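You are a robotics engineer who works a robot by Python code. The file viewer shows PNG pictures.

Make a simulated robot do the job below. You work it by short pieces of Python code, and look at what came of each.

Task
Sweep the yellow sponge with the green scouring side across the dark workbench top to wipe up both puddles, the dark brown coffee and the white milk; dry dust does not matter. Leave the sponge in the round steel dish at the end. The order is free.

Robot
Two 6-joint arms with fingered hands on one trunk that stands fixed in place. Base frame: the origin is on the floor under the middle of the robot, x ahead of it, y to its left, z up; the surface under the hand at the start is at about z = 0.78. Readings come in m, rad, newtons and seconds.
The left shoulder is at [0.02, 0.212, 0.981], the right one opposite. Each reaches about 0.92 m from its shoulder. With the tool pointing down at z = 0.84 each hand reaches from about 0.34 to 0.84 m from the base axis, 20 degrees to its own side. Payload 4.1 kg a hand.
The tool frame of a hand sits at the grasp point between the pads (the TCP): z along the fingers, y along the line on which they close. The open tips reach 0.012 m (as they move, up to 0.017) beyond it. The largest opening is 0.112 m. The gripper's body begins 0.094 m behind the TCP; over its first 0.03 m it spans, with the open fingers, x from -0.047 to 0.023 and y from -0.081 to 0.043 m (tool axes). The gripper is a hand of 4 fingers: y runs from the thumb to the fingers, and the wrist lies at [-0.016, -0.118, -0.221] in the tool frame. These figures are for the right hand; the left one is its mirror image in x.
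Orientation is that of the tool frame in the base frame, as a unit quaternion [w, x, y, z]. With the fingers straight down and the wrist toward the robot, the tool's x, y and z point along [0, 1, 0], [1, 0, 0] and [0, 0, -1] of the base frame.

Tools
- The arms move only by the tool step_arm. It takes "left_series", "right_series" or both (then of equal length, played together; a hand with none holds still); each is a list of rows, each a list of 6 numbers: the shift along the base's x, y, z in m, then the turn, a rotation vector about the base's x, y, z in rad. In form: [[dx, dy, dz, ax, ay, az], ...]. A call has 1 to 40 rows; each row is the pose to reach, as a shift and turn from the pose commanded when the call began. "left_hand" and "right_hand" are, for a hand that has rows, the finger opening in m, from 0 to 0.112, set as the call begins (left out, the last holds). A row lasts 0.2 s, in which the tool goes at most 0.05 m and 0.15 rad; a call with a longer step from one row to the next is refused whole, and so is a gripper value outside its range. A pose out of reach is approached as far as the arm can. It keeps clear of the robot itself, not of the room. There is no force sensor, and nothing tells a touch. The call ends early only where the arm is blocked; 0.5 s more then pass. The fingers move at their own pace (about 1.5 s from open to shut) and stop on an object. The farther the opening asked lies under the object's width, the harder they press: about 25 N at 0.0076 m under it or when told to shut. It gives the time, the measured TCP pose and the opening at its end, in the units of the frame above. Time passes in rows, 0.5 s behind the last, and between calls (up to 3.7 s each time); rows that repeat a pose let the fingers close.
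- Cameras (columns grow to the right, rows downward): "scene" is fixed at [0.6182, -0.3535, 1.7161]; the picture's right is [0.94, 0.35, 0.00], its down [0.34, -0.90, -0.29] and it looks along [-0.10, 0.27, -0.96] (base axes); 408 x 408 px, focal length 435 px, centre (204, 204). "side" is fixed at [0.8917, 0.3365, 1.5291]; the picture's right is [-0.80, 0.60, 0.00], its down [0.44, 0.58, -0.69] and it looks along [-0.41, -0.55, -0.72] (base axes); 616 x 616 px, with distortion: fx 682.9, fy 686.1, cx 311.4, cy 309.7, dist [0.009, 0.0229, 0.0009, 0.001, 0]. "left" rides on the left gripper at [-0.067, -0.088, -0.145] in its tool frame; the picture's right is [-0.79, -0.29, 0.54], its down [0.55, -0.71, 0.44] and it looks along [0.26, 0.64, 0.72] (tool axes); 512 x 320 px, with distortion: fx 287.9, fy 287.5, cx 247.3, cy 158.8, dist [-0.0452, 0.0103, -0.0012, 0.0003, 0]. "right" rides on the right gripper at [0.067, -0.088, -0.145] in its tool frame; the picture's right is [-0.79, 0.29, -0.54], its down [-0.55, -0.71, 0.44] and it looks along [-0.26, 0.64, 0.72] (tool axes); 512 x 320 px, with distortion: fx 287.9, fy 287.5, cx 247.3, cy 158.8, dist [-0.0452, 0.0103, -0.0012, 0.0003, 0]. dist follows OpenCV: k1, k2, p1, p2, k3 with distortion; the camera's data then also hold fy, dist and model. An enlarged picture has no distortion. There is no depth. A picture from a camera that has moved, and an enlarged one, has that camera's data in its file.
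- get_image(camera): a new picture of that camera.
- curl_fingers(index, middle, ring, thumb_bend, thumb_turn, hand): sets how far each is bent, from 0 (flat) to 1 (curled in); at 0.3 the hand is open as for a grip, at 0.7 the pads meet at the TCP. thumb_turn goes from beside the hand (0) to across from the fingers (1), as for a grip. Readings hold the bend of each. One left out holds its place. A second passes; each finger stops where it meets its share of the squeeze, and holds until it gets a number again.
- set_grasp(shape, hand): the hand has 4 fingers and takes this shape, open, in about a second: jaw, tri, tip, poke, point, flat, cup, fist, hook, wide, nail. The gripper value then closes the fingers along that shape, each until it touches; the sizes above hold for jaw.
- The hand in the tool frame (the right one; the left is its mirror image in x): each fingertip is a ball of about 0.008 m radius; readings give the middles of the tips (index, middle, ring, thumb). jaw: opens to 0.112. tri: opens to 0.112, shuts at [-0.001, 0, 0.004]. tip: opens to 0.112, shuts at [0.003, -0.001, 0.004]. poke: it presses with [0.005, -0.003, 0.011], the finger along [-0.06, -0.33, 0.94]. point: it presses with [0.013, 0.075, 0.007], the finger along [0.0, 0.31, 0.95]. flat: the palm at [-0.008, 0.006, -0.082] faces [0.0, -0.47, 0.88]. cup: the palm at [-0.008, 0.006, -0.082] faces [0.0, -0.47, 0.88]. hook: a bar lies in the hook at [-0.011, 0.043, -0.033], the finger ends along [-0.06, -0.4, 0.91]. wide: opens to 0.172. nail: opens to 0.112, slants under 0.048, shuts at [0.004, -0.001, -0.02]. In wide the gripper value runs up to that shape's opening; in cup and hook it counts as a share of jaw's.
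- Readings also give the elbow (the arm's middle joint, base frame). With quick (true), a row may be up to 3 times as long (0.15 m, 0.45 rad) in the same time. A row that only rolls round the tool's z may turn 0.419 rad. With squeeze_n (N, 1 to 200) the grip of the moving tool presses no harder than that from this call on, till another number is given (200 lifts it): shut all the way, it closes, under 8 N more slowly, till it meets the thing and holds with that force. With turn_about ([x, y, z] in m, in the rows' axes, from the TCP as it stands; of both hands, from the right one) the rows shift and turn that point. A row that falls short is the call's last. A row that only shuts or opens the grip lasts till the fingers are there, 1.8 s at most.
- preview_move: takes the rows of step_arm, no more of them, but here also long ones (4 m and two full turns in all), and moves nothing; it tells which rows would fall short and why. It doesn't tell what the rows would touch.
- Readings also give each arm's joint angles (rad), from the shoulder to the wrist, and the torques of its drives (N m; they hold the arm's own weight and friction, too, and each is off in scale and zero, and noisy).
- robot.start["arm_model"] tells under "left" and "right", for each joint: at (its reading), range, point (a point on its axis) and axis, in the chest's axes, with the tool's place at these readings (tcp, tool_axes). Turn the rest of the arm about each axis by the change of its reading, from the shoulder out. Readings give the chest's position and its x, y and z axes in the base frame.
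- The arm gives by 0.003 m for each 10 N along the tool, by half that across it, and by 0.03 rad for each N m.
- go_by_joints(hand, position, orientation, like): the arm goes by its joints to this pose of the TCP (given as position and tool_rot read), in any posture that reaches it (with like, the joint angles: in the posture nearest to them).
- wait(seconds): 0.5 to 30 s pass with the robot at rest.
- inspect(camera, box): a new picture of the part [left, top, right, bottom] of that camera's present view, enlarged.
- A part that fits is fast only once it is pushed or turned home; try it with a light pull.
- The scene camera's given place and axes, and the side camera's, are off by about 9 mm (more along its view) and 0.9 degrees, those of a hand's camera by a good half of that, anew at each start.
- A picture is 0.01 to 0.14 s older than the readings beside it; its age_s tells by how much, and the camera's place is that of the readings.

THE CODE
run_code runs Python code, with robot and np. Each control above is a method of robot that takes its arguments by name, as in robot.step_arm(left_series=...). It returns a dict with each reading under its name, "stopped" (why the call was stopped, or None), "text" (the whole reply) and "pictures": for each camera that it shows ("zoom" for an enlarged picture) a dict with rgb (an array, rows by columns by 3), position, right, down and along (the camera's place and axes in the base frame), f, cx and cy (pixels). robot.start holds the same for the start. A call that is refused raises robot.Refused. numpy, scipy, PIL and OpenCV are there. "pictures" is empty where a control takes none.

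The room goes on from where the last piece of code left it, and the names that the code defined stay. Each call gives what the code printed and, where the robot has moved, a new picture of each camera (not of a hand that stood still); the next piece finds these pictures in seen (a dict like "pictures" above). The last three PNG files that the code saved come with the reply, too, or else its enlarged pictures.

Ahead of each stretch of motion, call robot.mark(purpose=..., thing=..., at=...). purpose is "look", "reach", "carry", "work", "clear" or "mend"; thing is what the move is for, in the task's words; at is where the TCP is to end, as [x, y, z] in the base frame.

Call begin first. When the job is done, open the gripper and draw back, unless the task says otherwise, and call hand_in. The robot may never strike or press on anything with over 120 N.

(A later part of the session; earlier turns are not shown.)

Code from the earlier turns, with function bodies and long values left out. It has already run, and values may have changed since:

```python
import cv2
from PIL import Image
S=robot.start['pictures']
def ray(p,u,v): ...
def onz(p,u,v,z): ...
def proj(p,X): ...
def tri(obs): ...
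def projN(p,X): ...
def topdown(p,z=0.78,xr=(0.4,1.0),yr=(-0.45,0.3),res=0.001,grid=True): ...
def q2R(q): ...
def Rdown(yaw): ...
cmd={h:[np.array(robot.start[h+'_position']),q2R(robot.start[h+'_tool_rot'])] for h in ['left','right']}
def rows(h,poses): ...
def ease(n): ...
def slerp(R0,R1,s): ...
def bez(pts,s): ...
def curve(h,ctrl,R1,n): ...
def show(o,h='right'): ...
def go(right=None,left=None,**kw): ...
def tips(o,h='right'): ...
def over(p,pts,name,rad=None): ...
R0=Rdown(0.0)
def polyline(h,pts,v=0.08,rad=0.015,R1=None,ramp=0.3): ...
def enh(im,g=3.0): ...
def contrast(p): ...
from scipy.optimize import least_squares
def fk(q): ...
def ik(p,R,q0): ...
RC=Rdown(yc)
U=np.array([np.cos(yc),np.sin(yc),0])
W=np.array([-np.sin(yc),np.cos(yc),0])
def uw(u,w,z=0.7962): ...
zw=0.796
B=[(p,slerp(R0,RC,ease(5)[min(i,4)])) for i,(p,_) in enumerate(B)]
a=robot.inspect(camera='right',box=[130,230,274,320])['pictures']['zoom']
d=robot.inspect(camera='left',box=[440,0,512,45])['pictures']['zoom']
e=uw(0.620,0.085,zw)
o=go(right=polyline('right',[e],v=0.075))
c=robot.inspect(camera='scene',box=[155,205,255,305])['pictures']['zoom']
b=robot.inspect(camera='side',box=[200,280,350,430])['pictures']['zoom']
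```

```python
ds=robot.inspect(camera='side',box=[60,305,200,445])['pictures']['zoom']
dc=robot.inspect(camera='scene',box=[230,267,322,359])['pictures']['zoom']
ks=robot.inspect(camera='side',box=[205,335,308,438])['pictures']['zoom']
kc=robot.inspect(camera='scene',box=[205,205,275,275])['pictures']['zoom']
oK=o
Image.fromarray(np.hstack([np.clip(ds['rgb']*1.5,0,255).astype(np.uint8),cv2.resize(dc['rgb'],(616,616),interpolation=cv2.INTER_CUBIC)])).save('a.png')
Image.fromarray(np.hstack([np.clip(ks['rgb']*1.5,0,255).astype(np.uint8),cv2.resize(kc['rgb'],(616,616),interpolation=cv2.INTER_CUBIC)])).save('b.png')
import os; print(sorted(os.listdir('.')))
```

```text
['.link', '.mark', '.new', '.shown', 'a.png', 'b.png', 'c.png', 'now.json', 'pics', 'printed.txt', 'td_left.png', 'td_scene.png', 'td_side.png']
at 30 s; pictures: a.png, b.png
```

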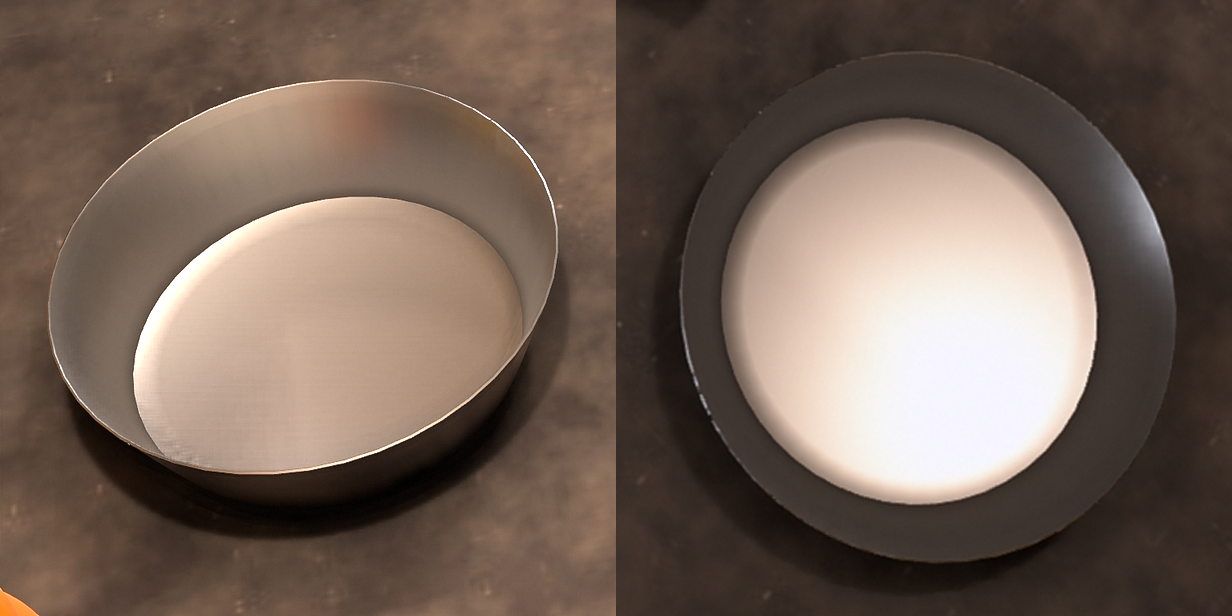

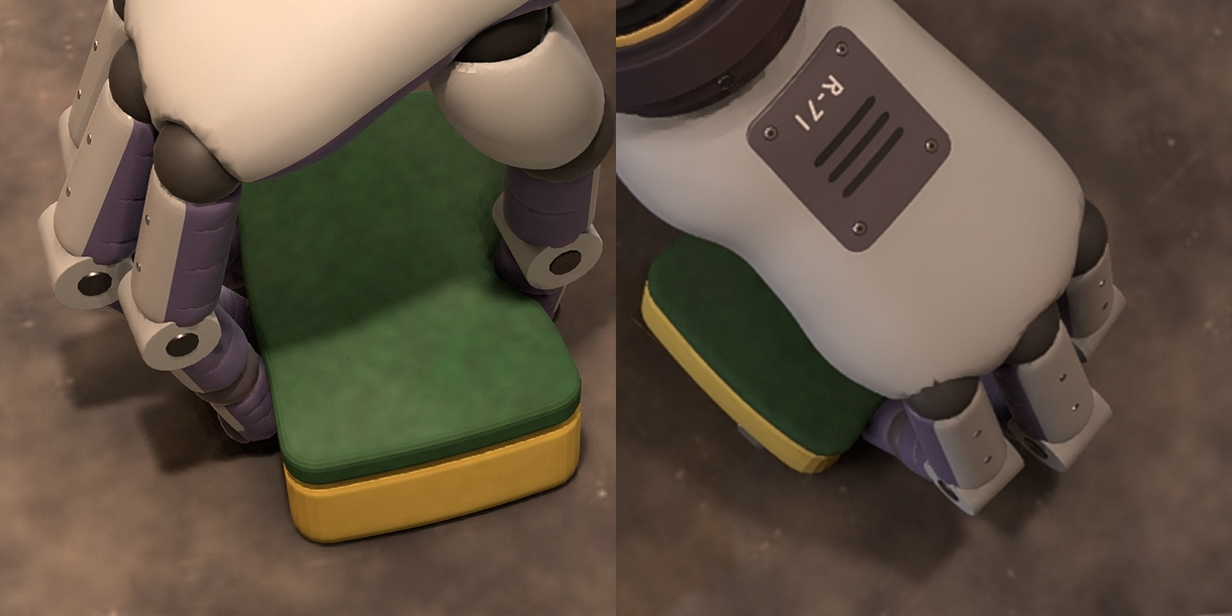

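```python
k=408/616
rim_s=[(49,310),(75,222),(150,143),(250,94),(340,80),(440,94),(520,145),(557,235),(540,310),(480,392),(400,442),(270,472),(160,457),(80,400)]
rim_c=[((u-616)*k,v*k) for u,v in [(681,290),(712,172),(790,88),(915,52),(1050,88),(1140,185),(1175,320),(1130,465),(1050,535),(935,562),(790,515),(710,410)]]
bot_s=[(134,375),(160,295),(240,225),(360,196),(450,215),(510,275),(522,320),(150,440)]
bot_c=[((u-616)*k,v*k) for u,v in [(722,300),(760,185),(830,132),(905,118),(1000,145),(1075,225),(1097,320),(1060,430),(990,487),(920,504),(820,475),(750,400)]]
def fit(sets):
    def f(x): return [np.linalg.norm(onz(p,u,v,x[2])[:2]-x[:2])-x[3] for p,pts in sets for u,v in pts]
    s=least_squares(f,[.74,-.26,.81,.07]); return s.x,np.std(s.fun)
print('rim',fit([(ds,rim_s),(dc,rim_c)]),'floor',fit([(ds,bot_s),(dc,bot_c)]))
def circ(p,pts,z):
    Q=np.array([onz(p,u,v,z)[:2] for u,v in pts]); s=least_squares(lambda x:np.linalg.norm(Q-x[:2],axis=1)-x[2],[.74,-.26,.07]); return s.x
for z in (.781,.783,.785): print(z,circ(ds,bot_s,z),circ(dc,bot_c,z))
for z in (.815,.82,.825): print(z,circ(ds,rim_s,z),circ(dc,rim_c,z))
pT=np.array(oK['right_position']);RT=q2R(oK['right_tool_rot'])
tool=lambda X:RT.inv().apply(X-pT)
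for n,a_,b_ in [('index knuckle',(150,310),(1108,325)),('middle knuckle',(62,245),(1080,430)),('index screw',(147,219),(1103,310)),('mid screw',(68,190),(1075,407)),('ring screw',(93,47),(977,433))]:
    X,e=tri([(ks,*a_),(kc,(b_[0]-616)*k,b_[1]*k)]); print(n,tool(X),e)
print('sponge bottom +x end',tool(onz(ks,305,545,.78)),tool(onz(ks,582,475,.78)),' top',tool(onz(ks,288,482,.808)),tool(onz(ks,586,410,.808)))
print('sponge -x end bottom',tool(onz(kc,(640-616)*k,315*k,.78)),tool(onz(kc,(812-616)*k,478*k,.78)))
print('ring knuckle', [tool(onz(kc,(u-616)*k,v*k,.825)) for u,v in [(970,514),(1024,462)]])
```

```text
rim (array([ 0.7401, -0.2624,  0.8247,  0.0745]), np.float64(0.0014667996919378345)) floor (array([ 0.7401, -0.2622,  0.7879,  0.0584]), np.float64(0.001504377105240212))
0.781 [ 0.7408 -0.2677  0.0597] [ 0.7393 -0.261   0.0584]
0.783 [ 0.7412 -0.2661  0.0596] [ 0.7391 -0.2612  0.0583]
0.785 [ 0.7416 -0.2645  0.0594] [ 0.7388 -0.2614  0.0581]
0.815 [ 0.7396 -0.2712  0.0762] [ 0.7397 -0.2608  0.0745]
0.82 [ 0.7407 -0.2669  0.0757] [ 0.739  -0.2613  0.0741]
0.825 [ 0.7418 -0.2627  0.0752] [ 0.7384 -0.2618  0.0737]
index knuckle [ 0.0094  0.05   -0.0443] [0.0017, 0.0017]
middle knuckle [-0.0139  0.0623 -0.0431] [0.0002, 0.0002]
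index screw [ 0.0054  0.0477 -0.0691] [0.0019, 0.0019]
mid screw [-0.0142  0.0588 -0.0602] [0.0005, 0.0005]
ring screw [-0.0367  0.0468 -0.0774] [0.0009, 0.0009]
sponge bottom +x end [0.0341 0.0248 0.0177] [ 0.034  -0.0382  0.0178]  top [ 0.0365  0.0273 -0.0103] [ 0.0369 -0.0386 -0.0102]
sponge -x end bottom [-0.0497 -0.0404  0.0175] [-0.0532  0.0183  0.0174]
ring knuckle [array([-0.0428,  0.0547, -0.0277]), array([-0.0251,  0.0566, -0.0276])]
at 30 s; pictures: none, as the robot has not moved
```

```python
D=np.array([0.7402,-0.2630,0])
tc=D+W*0.008+U*0.007
above=tc+[0,0,0.852]
p0=cmd['right'][0]
A=curve('right',[p0+[0,0,0.085],tc+[-0.035,0.035,0.905],above],RC,11)
for p,R in A: print(p, round(np.linalg.norm(p[:2]-D[:2]),3))
robot.mark(purpose='carry',thing='yellow sponge to the round steel dish',at=list(tc+[0,0,0.803]))
o=go(right=A)
show(o)
b=robot.inspect(camera='side',box=[50,270,350,570])['pictures']['zoom']
c=robot.inspect(camera='scene',box=[165,190,335,360])['pictures']['zoom']
d=robot.inspect(camera='left',box=[320,0,512,120])['pictures']['zoom']
```

```text
[ 0.6118 -0.1323  0.8008] 0.183
[ 0.6135 -0.1337  0.8147] 0.181
[ 0.6202 -0.1397  0.8348] 0.172
[ 0.6347 -0.1526  0.8554] 0.153
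[ 0.6559 -0.1715  0.8709] 0.124
[ 0.6802 -0.1934  0.8789] 0.092
[ 0.7042 -0.2152  0.8794] 0.06
[ 0.7246 -0.234   0.8734] 0.033
[ 0.7391 -0.2477  0.864 ] 0.015
[ 0.7471 -0.2555  0.8554] 0.01
[ 0.7495 -0.2579  0.852 ] 0.011
stopped None t 32.1
  position [0.7505, -0.2578, 0.8527]
  tool_rot [0.0, 0.819, 0.574, 0.001]
  grip_width 0.0415
  bend [0.57, 0.57, 0.6, 0.51, 1.0]
  fingertips [[0.0081, 0.0262, 0.0056], [-0.0106, 0.0253, 0.0045], [-0.0301, 0.0212, 0.0017], [0.0001, -0.035, 0.0037]]
  joint angles [-0.068, 0.977, 0.0, 1.199, -1.105, 0.6, 1.14]
  joint torques [-7.16, -22.0, 0.84, -5.48, -1.26, -0.59, -0.17]
  elbow [0.3476, -0.2524, 1.1565]
at 32 s; pictures: scene, right, side, 061_zoom.png, 062_zoom.png, 063_zoom.png
```

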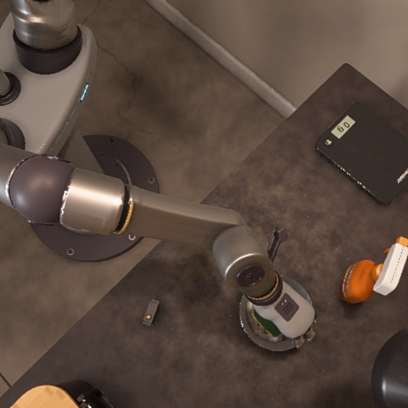

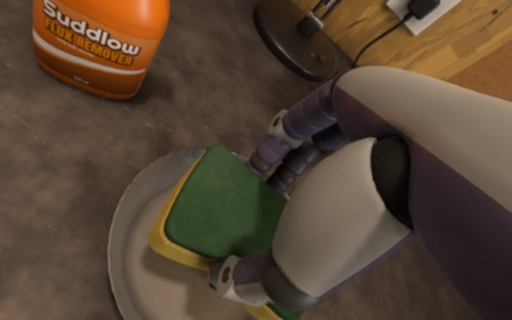

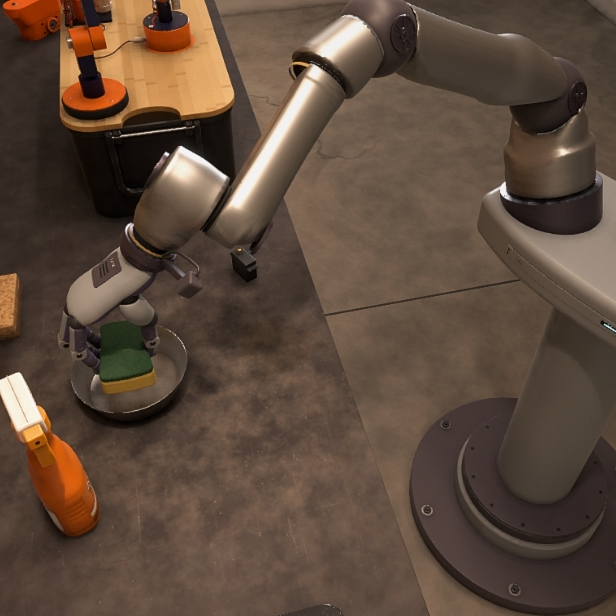

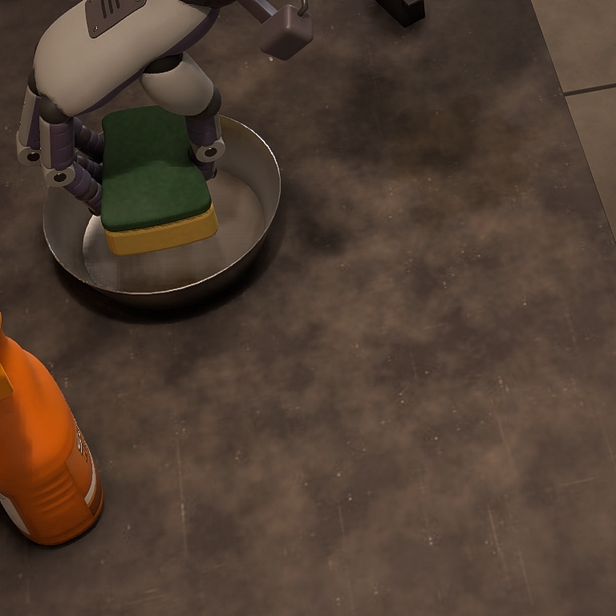

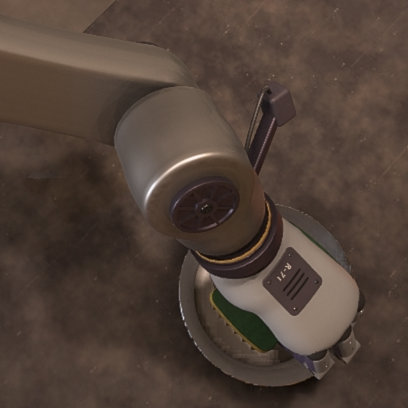

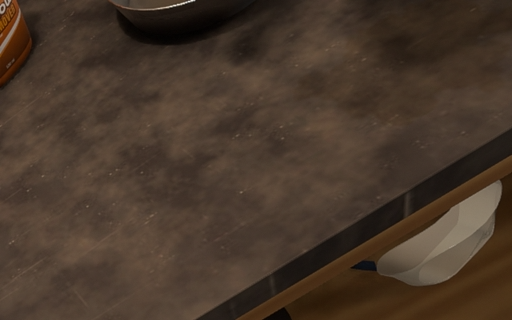

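```python
b=robot.inspect(camera='side',box=[215,290,335,410])['pictures']['zoom']
b2=robot.inspect(camera='side',box=[155,415,275,535])['pictures']['zoom']
Image.fromarray(np.clip(np.hstack([b['rgb'],b2['rgb']])*1.8,0,255).astype(np.uint8)).save('b.png')
p=seen['right']; im=cv2.resize(p['rgb'],(1024,640),interpolation=cv2.INTER_CUBIC)
for rr,z,col in [(0.0745,0.820,(255,0,0)),(0.058,0.783,(0,255,255))]:
    for t in np.linspace(0,2*np.pi,60):
        u,v=proj(p,[D[0]+rr*np.cos(t),D[1]+rr*np.sin(t),z]); cv2.circle(im,(int(2*u+.5),int(2*v+.5)),2,col,-1)
Image.fromarray(im).save('a.png')
```

```text
at 32 s; pictures: b.png, a.png
```

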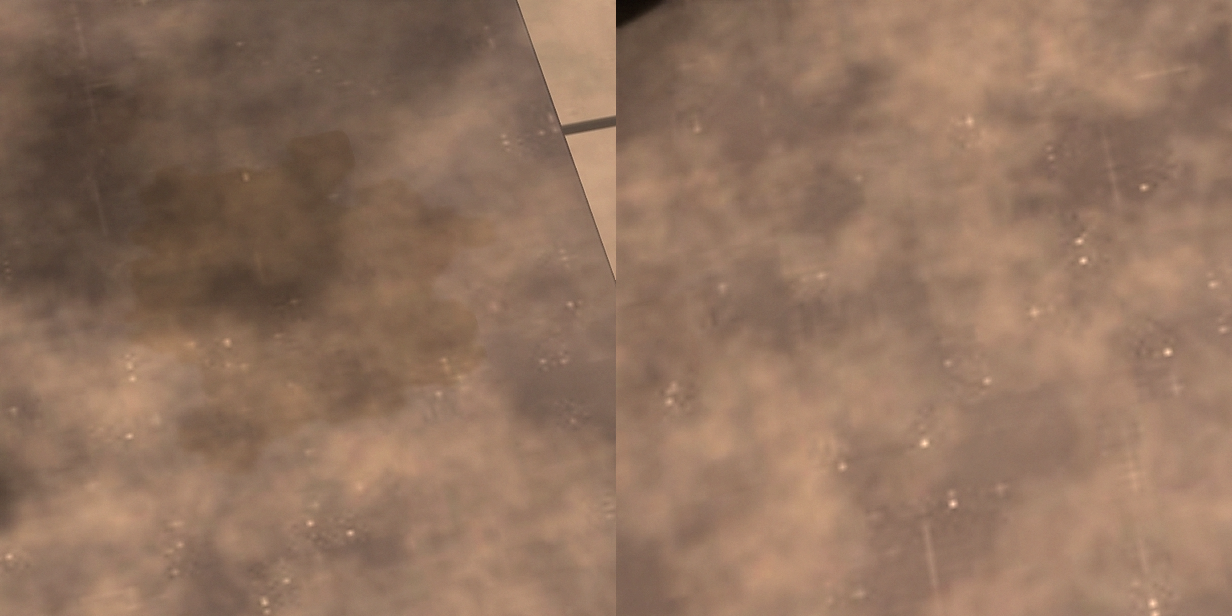

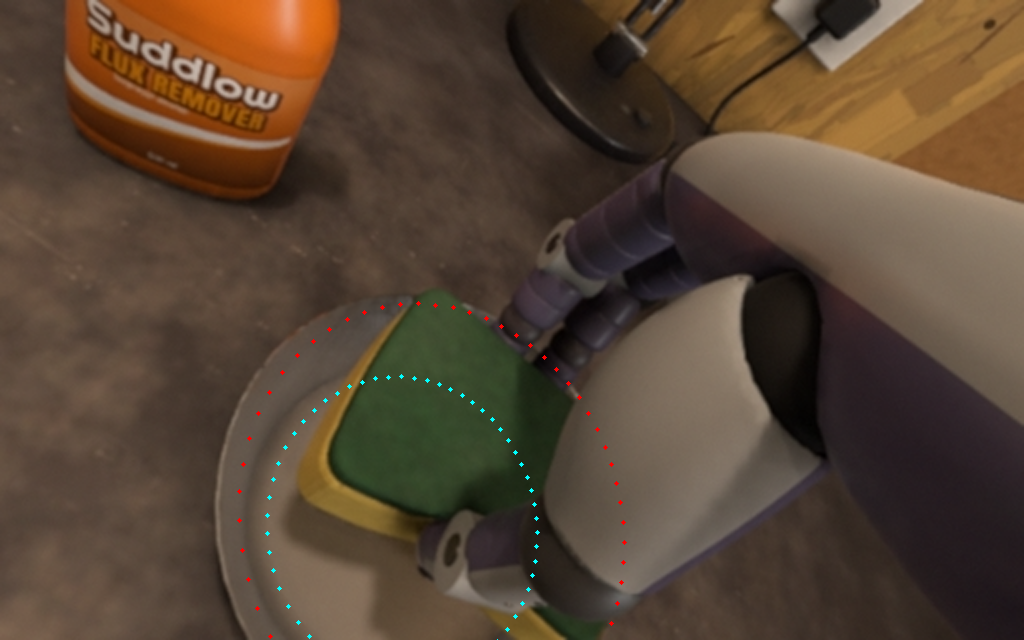

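```python
p=seen['right']
rim_h=[(u/2,v/2) for u,v in [(246,636),(222,560),(216,500),(224,435),(252,375),(300,325),(360,297),(410,294)]]
bot_h=[(u/2,v/2) for u,v in [(292,632),(262,575),(251,515),(262,455),(295,405),(345,375)]]
def circr(p,pts,z,r):
    Q=np.array([onz(p,u,v,z)[:2] for u,v in pts]); s=least_squares(lambda x:np.linalg.norm(Q-x,axis=1)-r,[.74,-.26]); return s.x,np.std(s.fun)
for z in (.815,.82,.825): print('rim',z,circr(p,rim_h,z,.0748),circ(p,rim_h,z))
for z in (.781,.783,.786): print('floor',z,circr(p,bot_h,z,.0585))
pT=np.array(o['right_position']);RT=q2R(o['right_tool_rot'])
for n,(u,v),dz in [('top far corner',(432,280),0.009),('top near corner',(320,468),0.009),('bottom near',(292,500),-0.02),('bottom -x near',(575,660),-0.02)]:
    print(n,tool(onz(p,u/2,v/2,pT[2]+dz)))
ks=robot.inspect(camera='side',box=[55,300,195,440])['pictures']['zoom']
Image.fromarray(np.clip(ks['rgb']*1.5,0,255).astype(np.uint8)).save('a.png')
```

```text
rim 0.815 (array([ 0.7445, -0.2567]), np.float64(0.0006997701429046044)) [ 0.7434 -0.2601  0.0778]
rim 0.82 (array([ 0.7422, -0.2564]), np.float64(0.0003729487455914275)) [ 0.7419 -0.2574  0.0756]
rim 0.825 (array([ 0.7399, -0.2562]), np.float64(0.0004105638291026307)) [ 0.7404 -0.2547  0.0735]
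floor 0.781 (array([ 0.7427, -0.2579]), np.float64(0.00037950919618790255))
floor 0.783 (array([ 0.7422, -0.2576]), np.float64(0.00033275381611441593))
floor 0.786 (array([ 0.7414, -0.2573]), np.float64(0.0003227386996023277))
top far corner [ 0.0447  0.0282 -0.0089]
top near corner [ 0.0473 -0.0407 -0.009 ]
bottom near [ 0.0452 -0.0414  0.02  ]
bottom -x near [-0.0582 -0.0446  0.0199]
at 32 s; pictures: a.png
```

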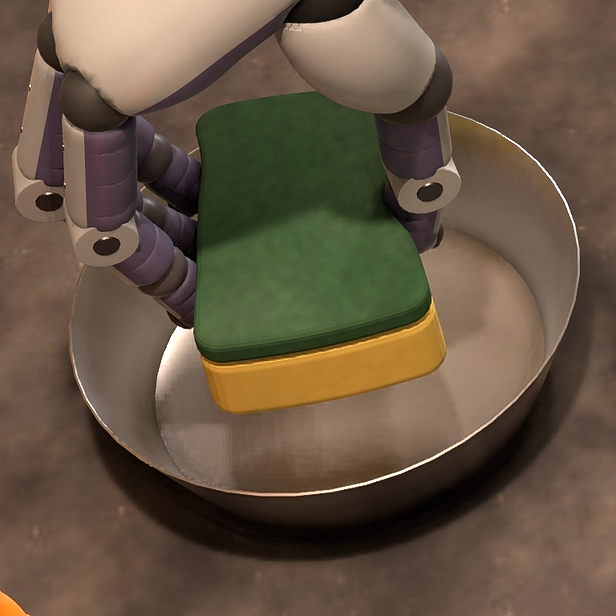

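```python
pl=np.array([0.7497,-0.2570,0.8025])
robot.mark(purpose='carry',thing='yellow sponge into the round steel dish',at=list(pl))
o=go(right=curve('right',[pl],RC,5))
show(o)
ks=robot.inspect(camera='side',box=[55,300,195,440])['pictures']['zoom']
kc=robot.inspect(camera='scene',box=[230,267,322,359])['pictures']['zoom']
Image.fromarray(np.hstack([np.clip(ks['rgb']*1.5,0,255).astype(np.uint8),cv2.resize(kc['rgb'],(616,616),interpolation=cv2.INTER_CUBIC)])).save('a.png')
```

```text
stopped None t 33.4
  position [0.75, -0.2561, 0.8026]
  tool_rot [0.002, 0.819, 0.574, 0.0]
  grip_width 0.0415
  bend [0.57, 0.57, 0.6, 0.51, 1.0]
  fingertips [[0.0081, 0.0262, 0.0056], [-0.0106, 0.0253, 0.0045], [-0.0301, 0.0212, 0.0017], [0.0001, -0.035, 0.0037]]
  joint angles [-0.024, 1.03, 0.0, 1.262, -1.285, 0.525, 1.318]
  joint torques [-7.34, -21.07, 0.69, -4.95, -0.8, -0.2, -0.29]
  elbow [0.3569, -0.2544, 1.1338]
at 33 s; pictures: scene, right, side, a.png
```

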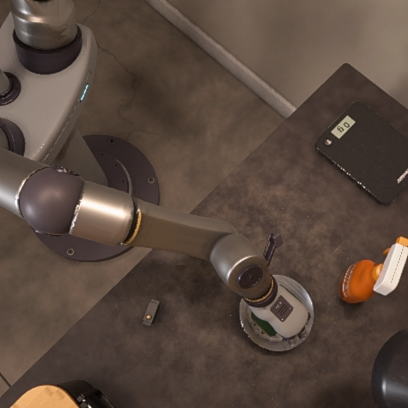

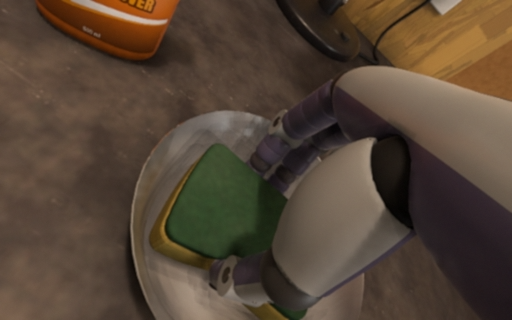

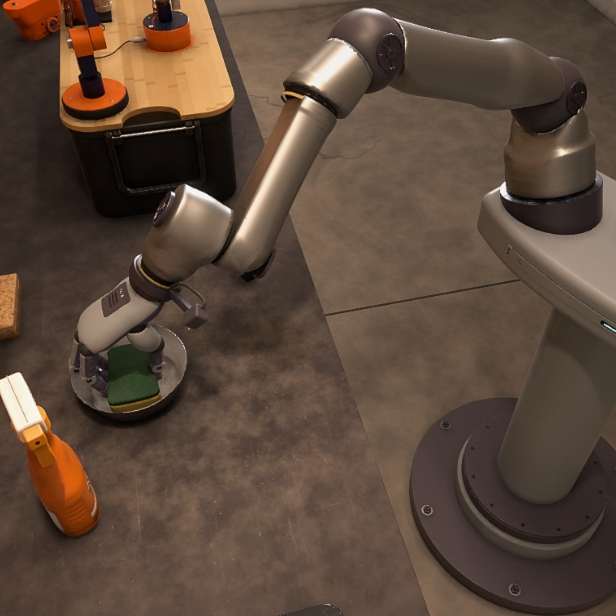

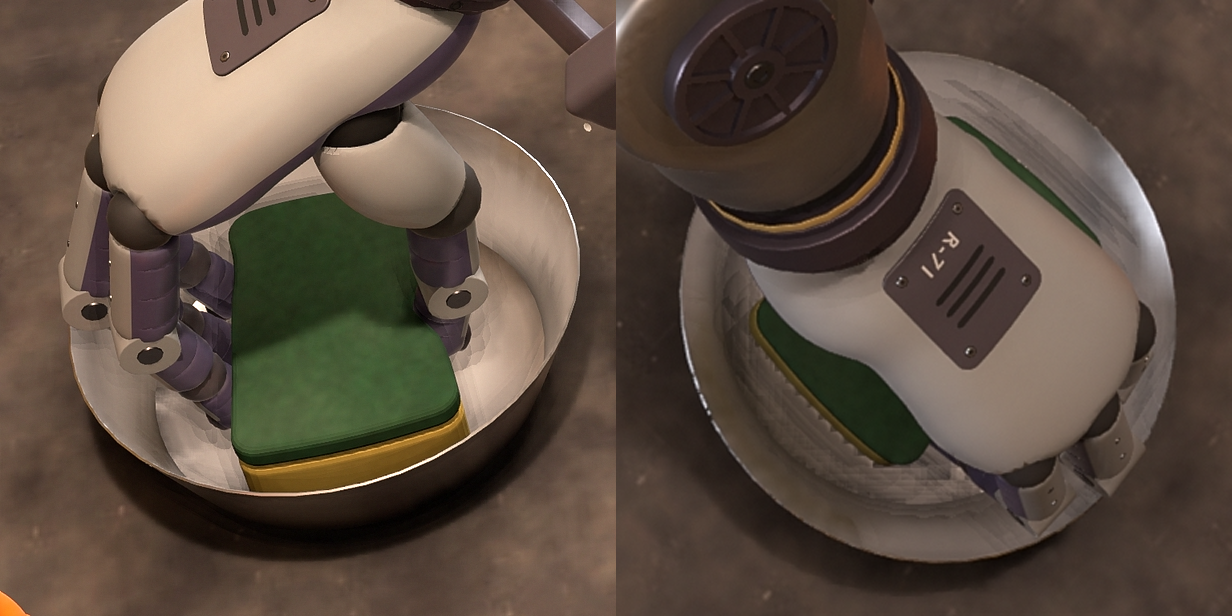

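```python
rel=pl-U*0.005
robot.mark(purpose='clear',thing='yellow sponge',at=[0.60,-0.33,1.0])
o=go(right=[(pl-U*0.002,RC),(pl-U*0.004,RC),(rel,RC)],right_hand=0.073)
show(o)
```

```text
stopped None t 34.5
  position [0.7469, -0.2546, 0.8023]
  tool_rot [0.002, 0.819, 0.573, 0.001]
  grip_width 0.0721
  bend [0.44, 0.44, 0.44, 0.45, 0.99]
  fingertips [[0.0102, 0.044, 0.0048], [-0.0107, 0.0444, 0.0046], [-0.0316, 0.0451, -0.0006], [-0.0005, -0.046, 0.0029]]
  joint angles [-0.023, 1.018, 0.0, 1.299, -1.325, 0.518, 1.363]
  joint torques [-7.77, -21.57, 0.77, -5.58, -0.89, -0.34, -0.29]
  elbow [0.3559, -0.2624, 1.1356]
at 34 s; pictures: scene, right, side
```

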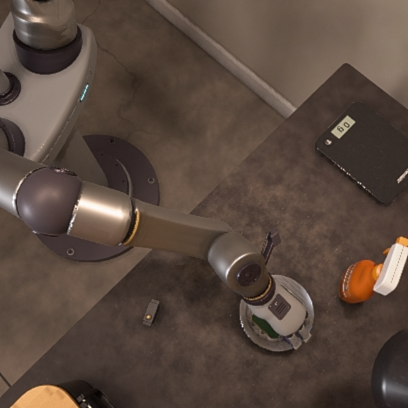

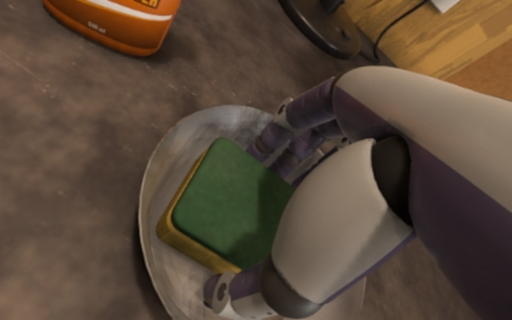

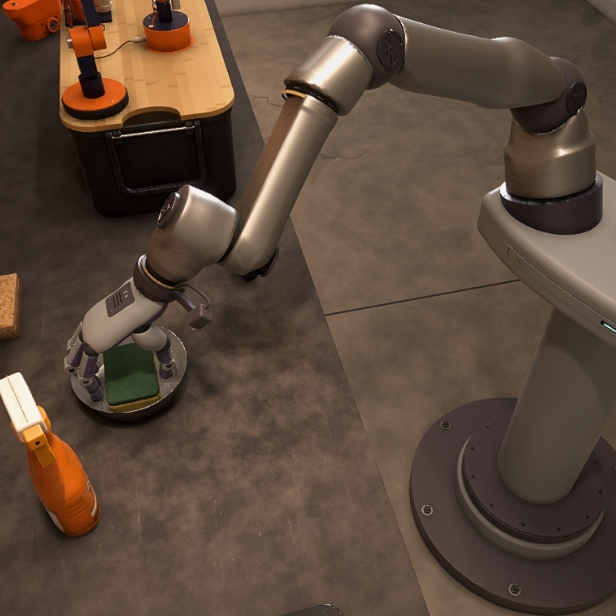

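```python
end=np.array([0.60,-0.33,1.0])
robot.mark(purpose='clear',thing='yellow sponge',at=list(end))
o=go(right=curve('right',[rel+[0,0,0.13],rel+[0,0,0.17],end],RC,11))
show(o)
b=robot.inspect(camera='side',box=[50,270,350,570])['pictures']['zoom']
b2=robot.inspect(camera='side',box=[215,290,335,410])['pictures']['zoom']
ks=robot.inspect(camera='side',box=[60,305,200,445])['pictures']['zoom']
Image.fromarray(np.clip(np.hstack([b['rgb'],b2['rgb']])*1.6,0,255).astype(np.uint8)).save('b.png')
Image.fromarray(np.hstack([cv2.resize(S['scene']['rgb'],(616,616)),cv2.resize(seen['scene']['rgb'],(616,616))])).save('a.png')
Image.fromarray(ks['rgb']).save('c.png')
```

```text
stopped None t 37.1
  position [0.5995, -0.33, 1.0003]
  tool_rot [0.002, 0.819, 0.574, 0.001]
  grip_width 0.0721
  bend [0.44, 0.44, 0.44, 0.45, 0.99]
  fingertips [[0.01, 0.0445, 0.0043], [-0.0107, 0.0444, 0.0046], [-0.0318, 0.0436, 0.0002], [-0.0005, -0.046, 0.0029]]
  joint angles [-0.058, 0.389, 0.0, 1.74, -1.049, 0.613, 1.063]
  joint torques [-5.54, -13.92, 0.82, -5.95, -1.1, -0.49, -0.27]
  elbow [0.1913, -0.3164, 1.2961]
at 37 s; pictures: scene, right, side, b.png, a.png, c.png
```

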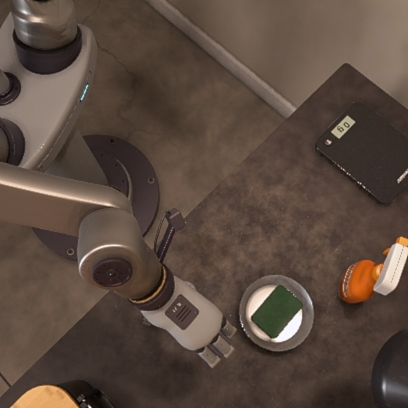

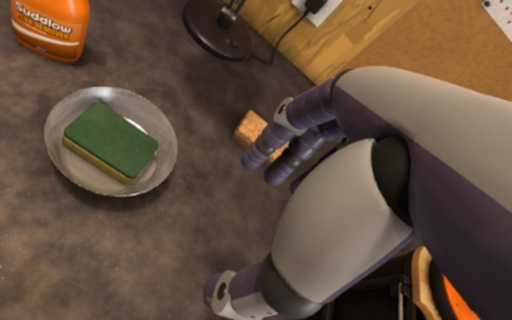

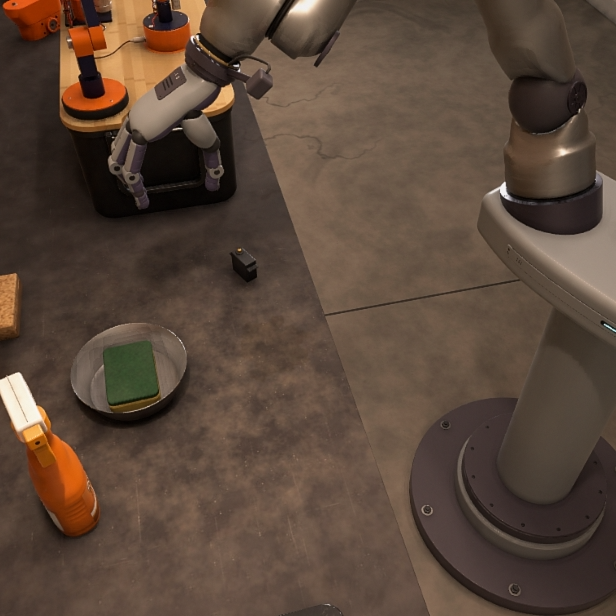

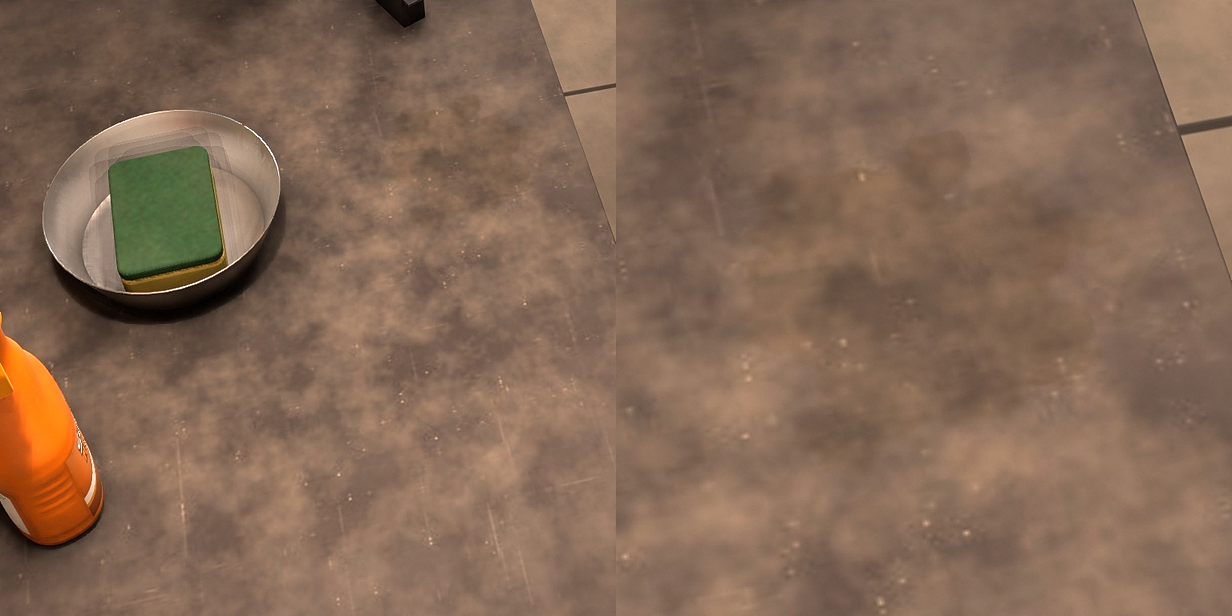

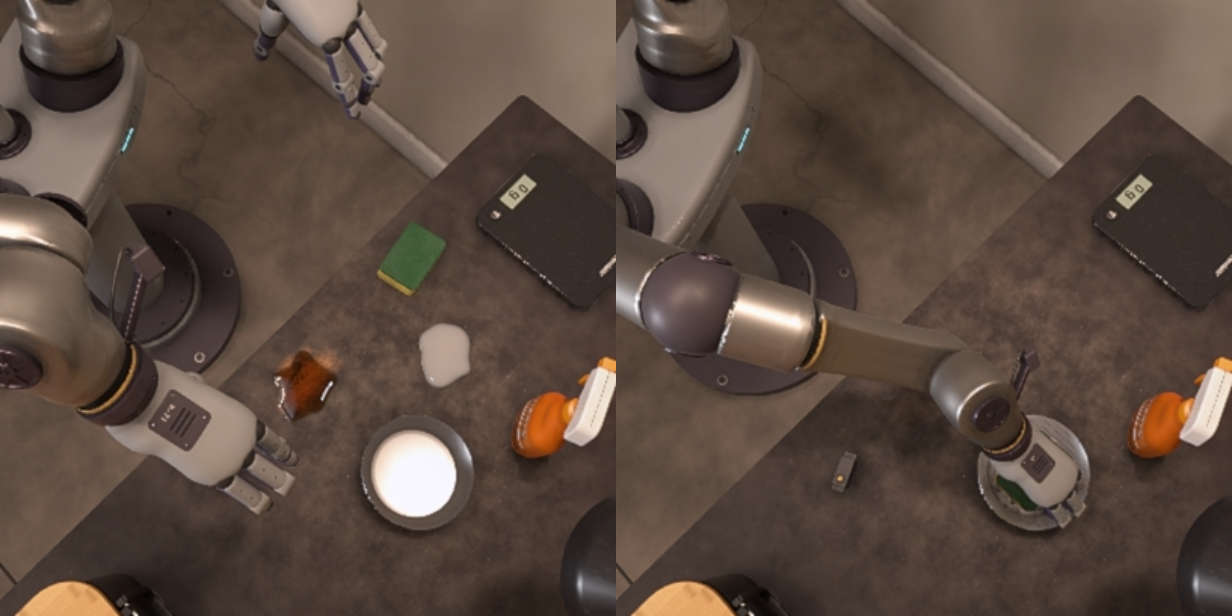

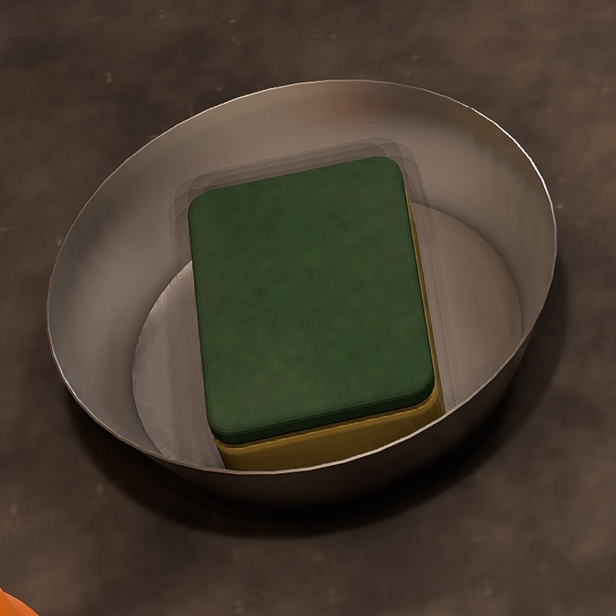

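```python
o=robot.wait(seconds=8)
b3=robot.inspect(camera='side',box=[215,290,335,410])['pictures']['zoom']
b=robot.inspect(camera='side',box=[50,230,400,580])['pictures']['zoom']
Image.fromarray(np.clip(np.hstack([b['rgb'],b3['rgb']])*1.6,0,255).astype(np.uint8)).save('b.png')
```

```text
at 45 s; pictures: scene, side, b.png
```

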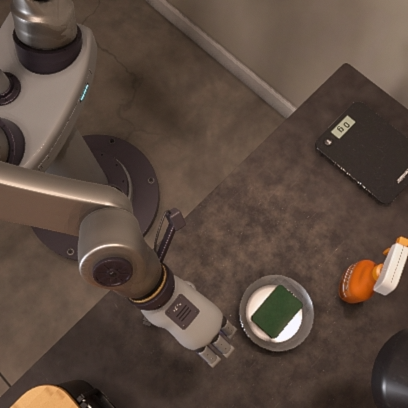

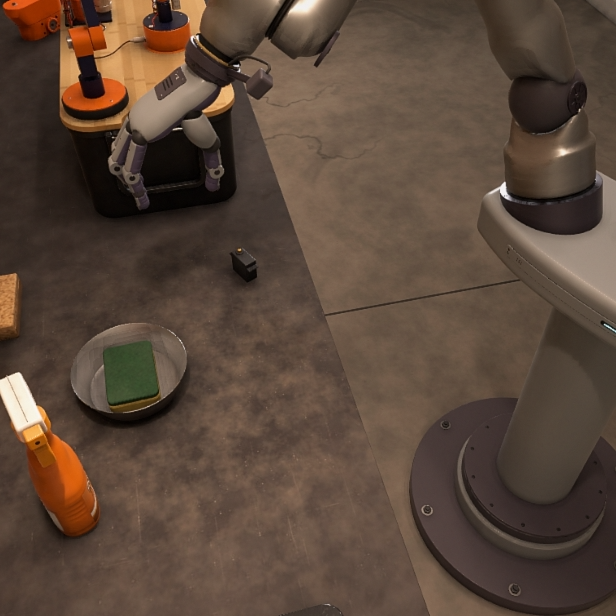

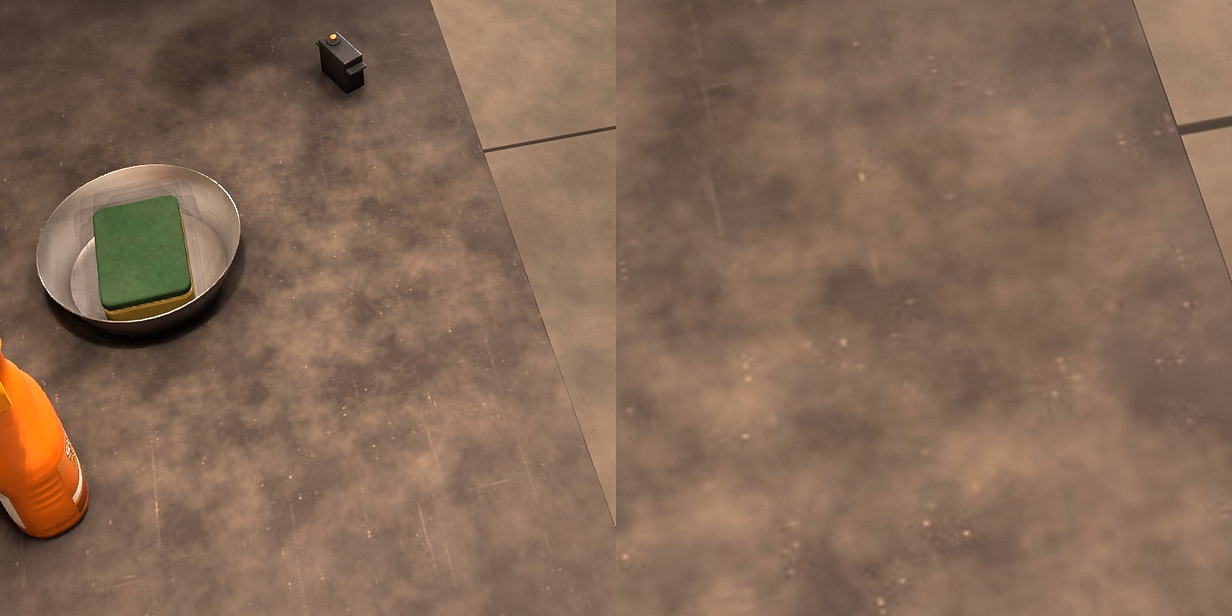

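Request:
hand_in()

```text
Handed in.
```

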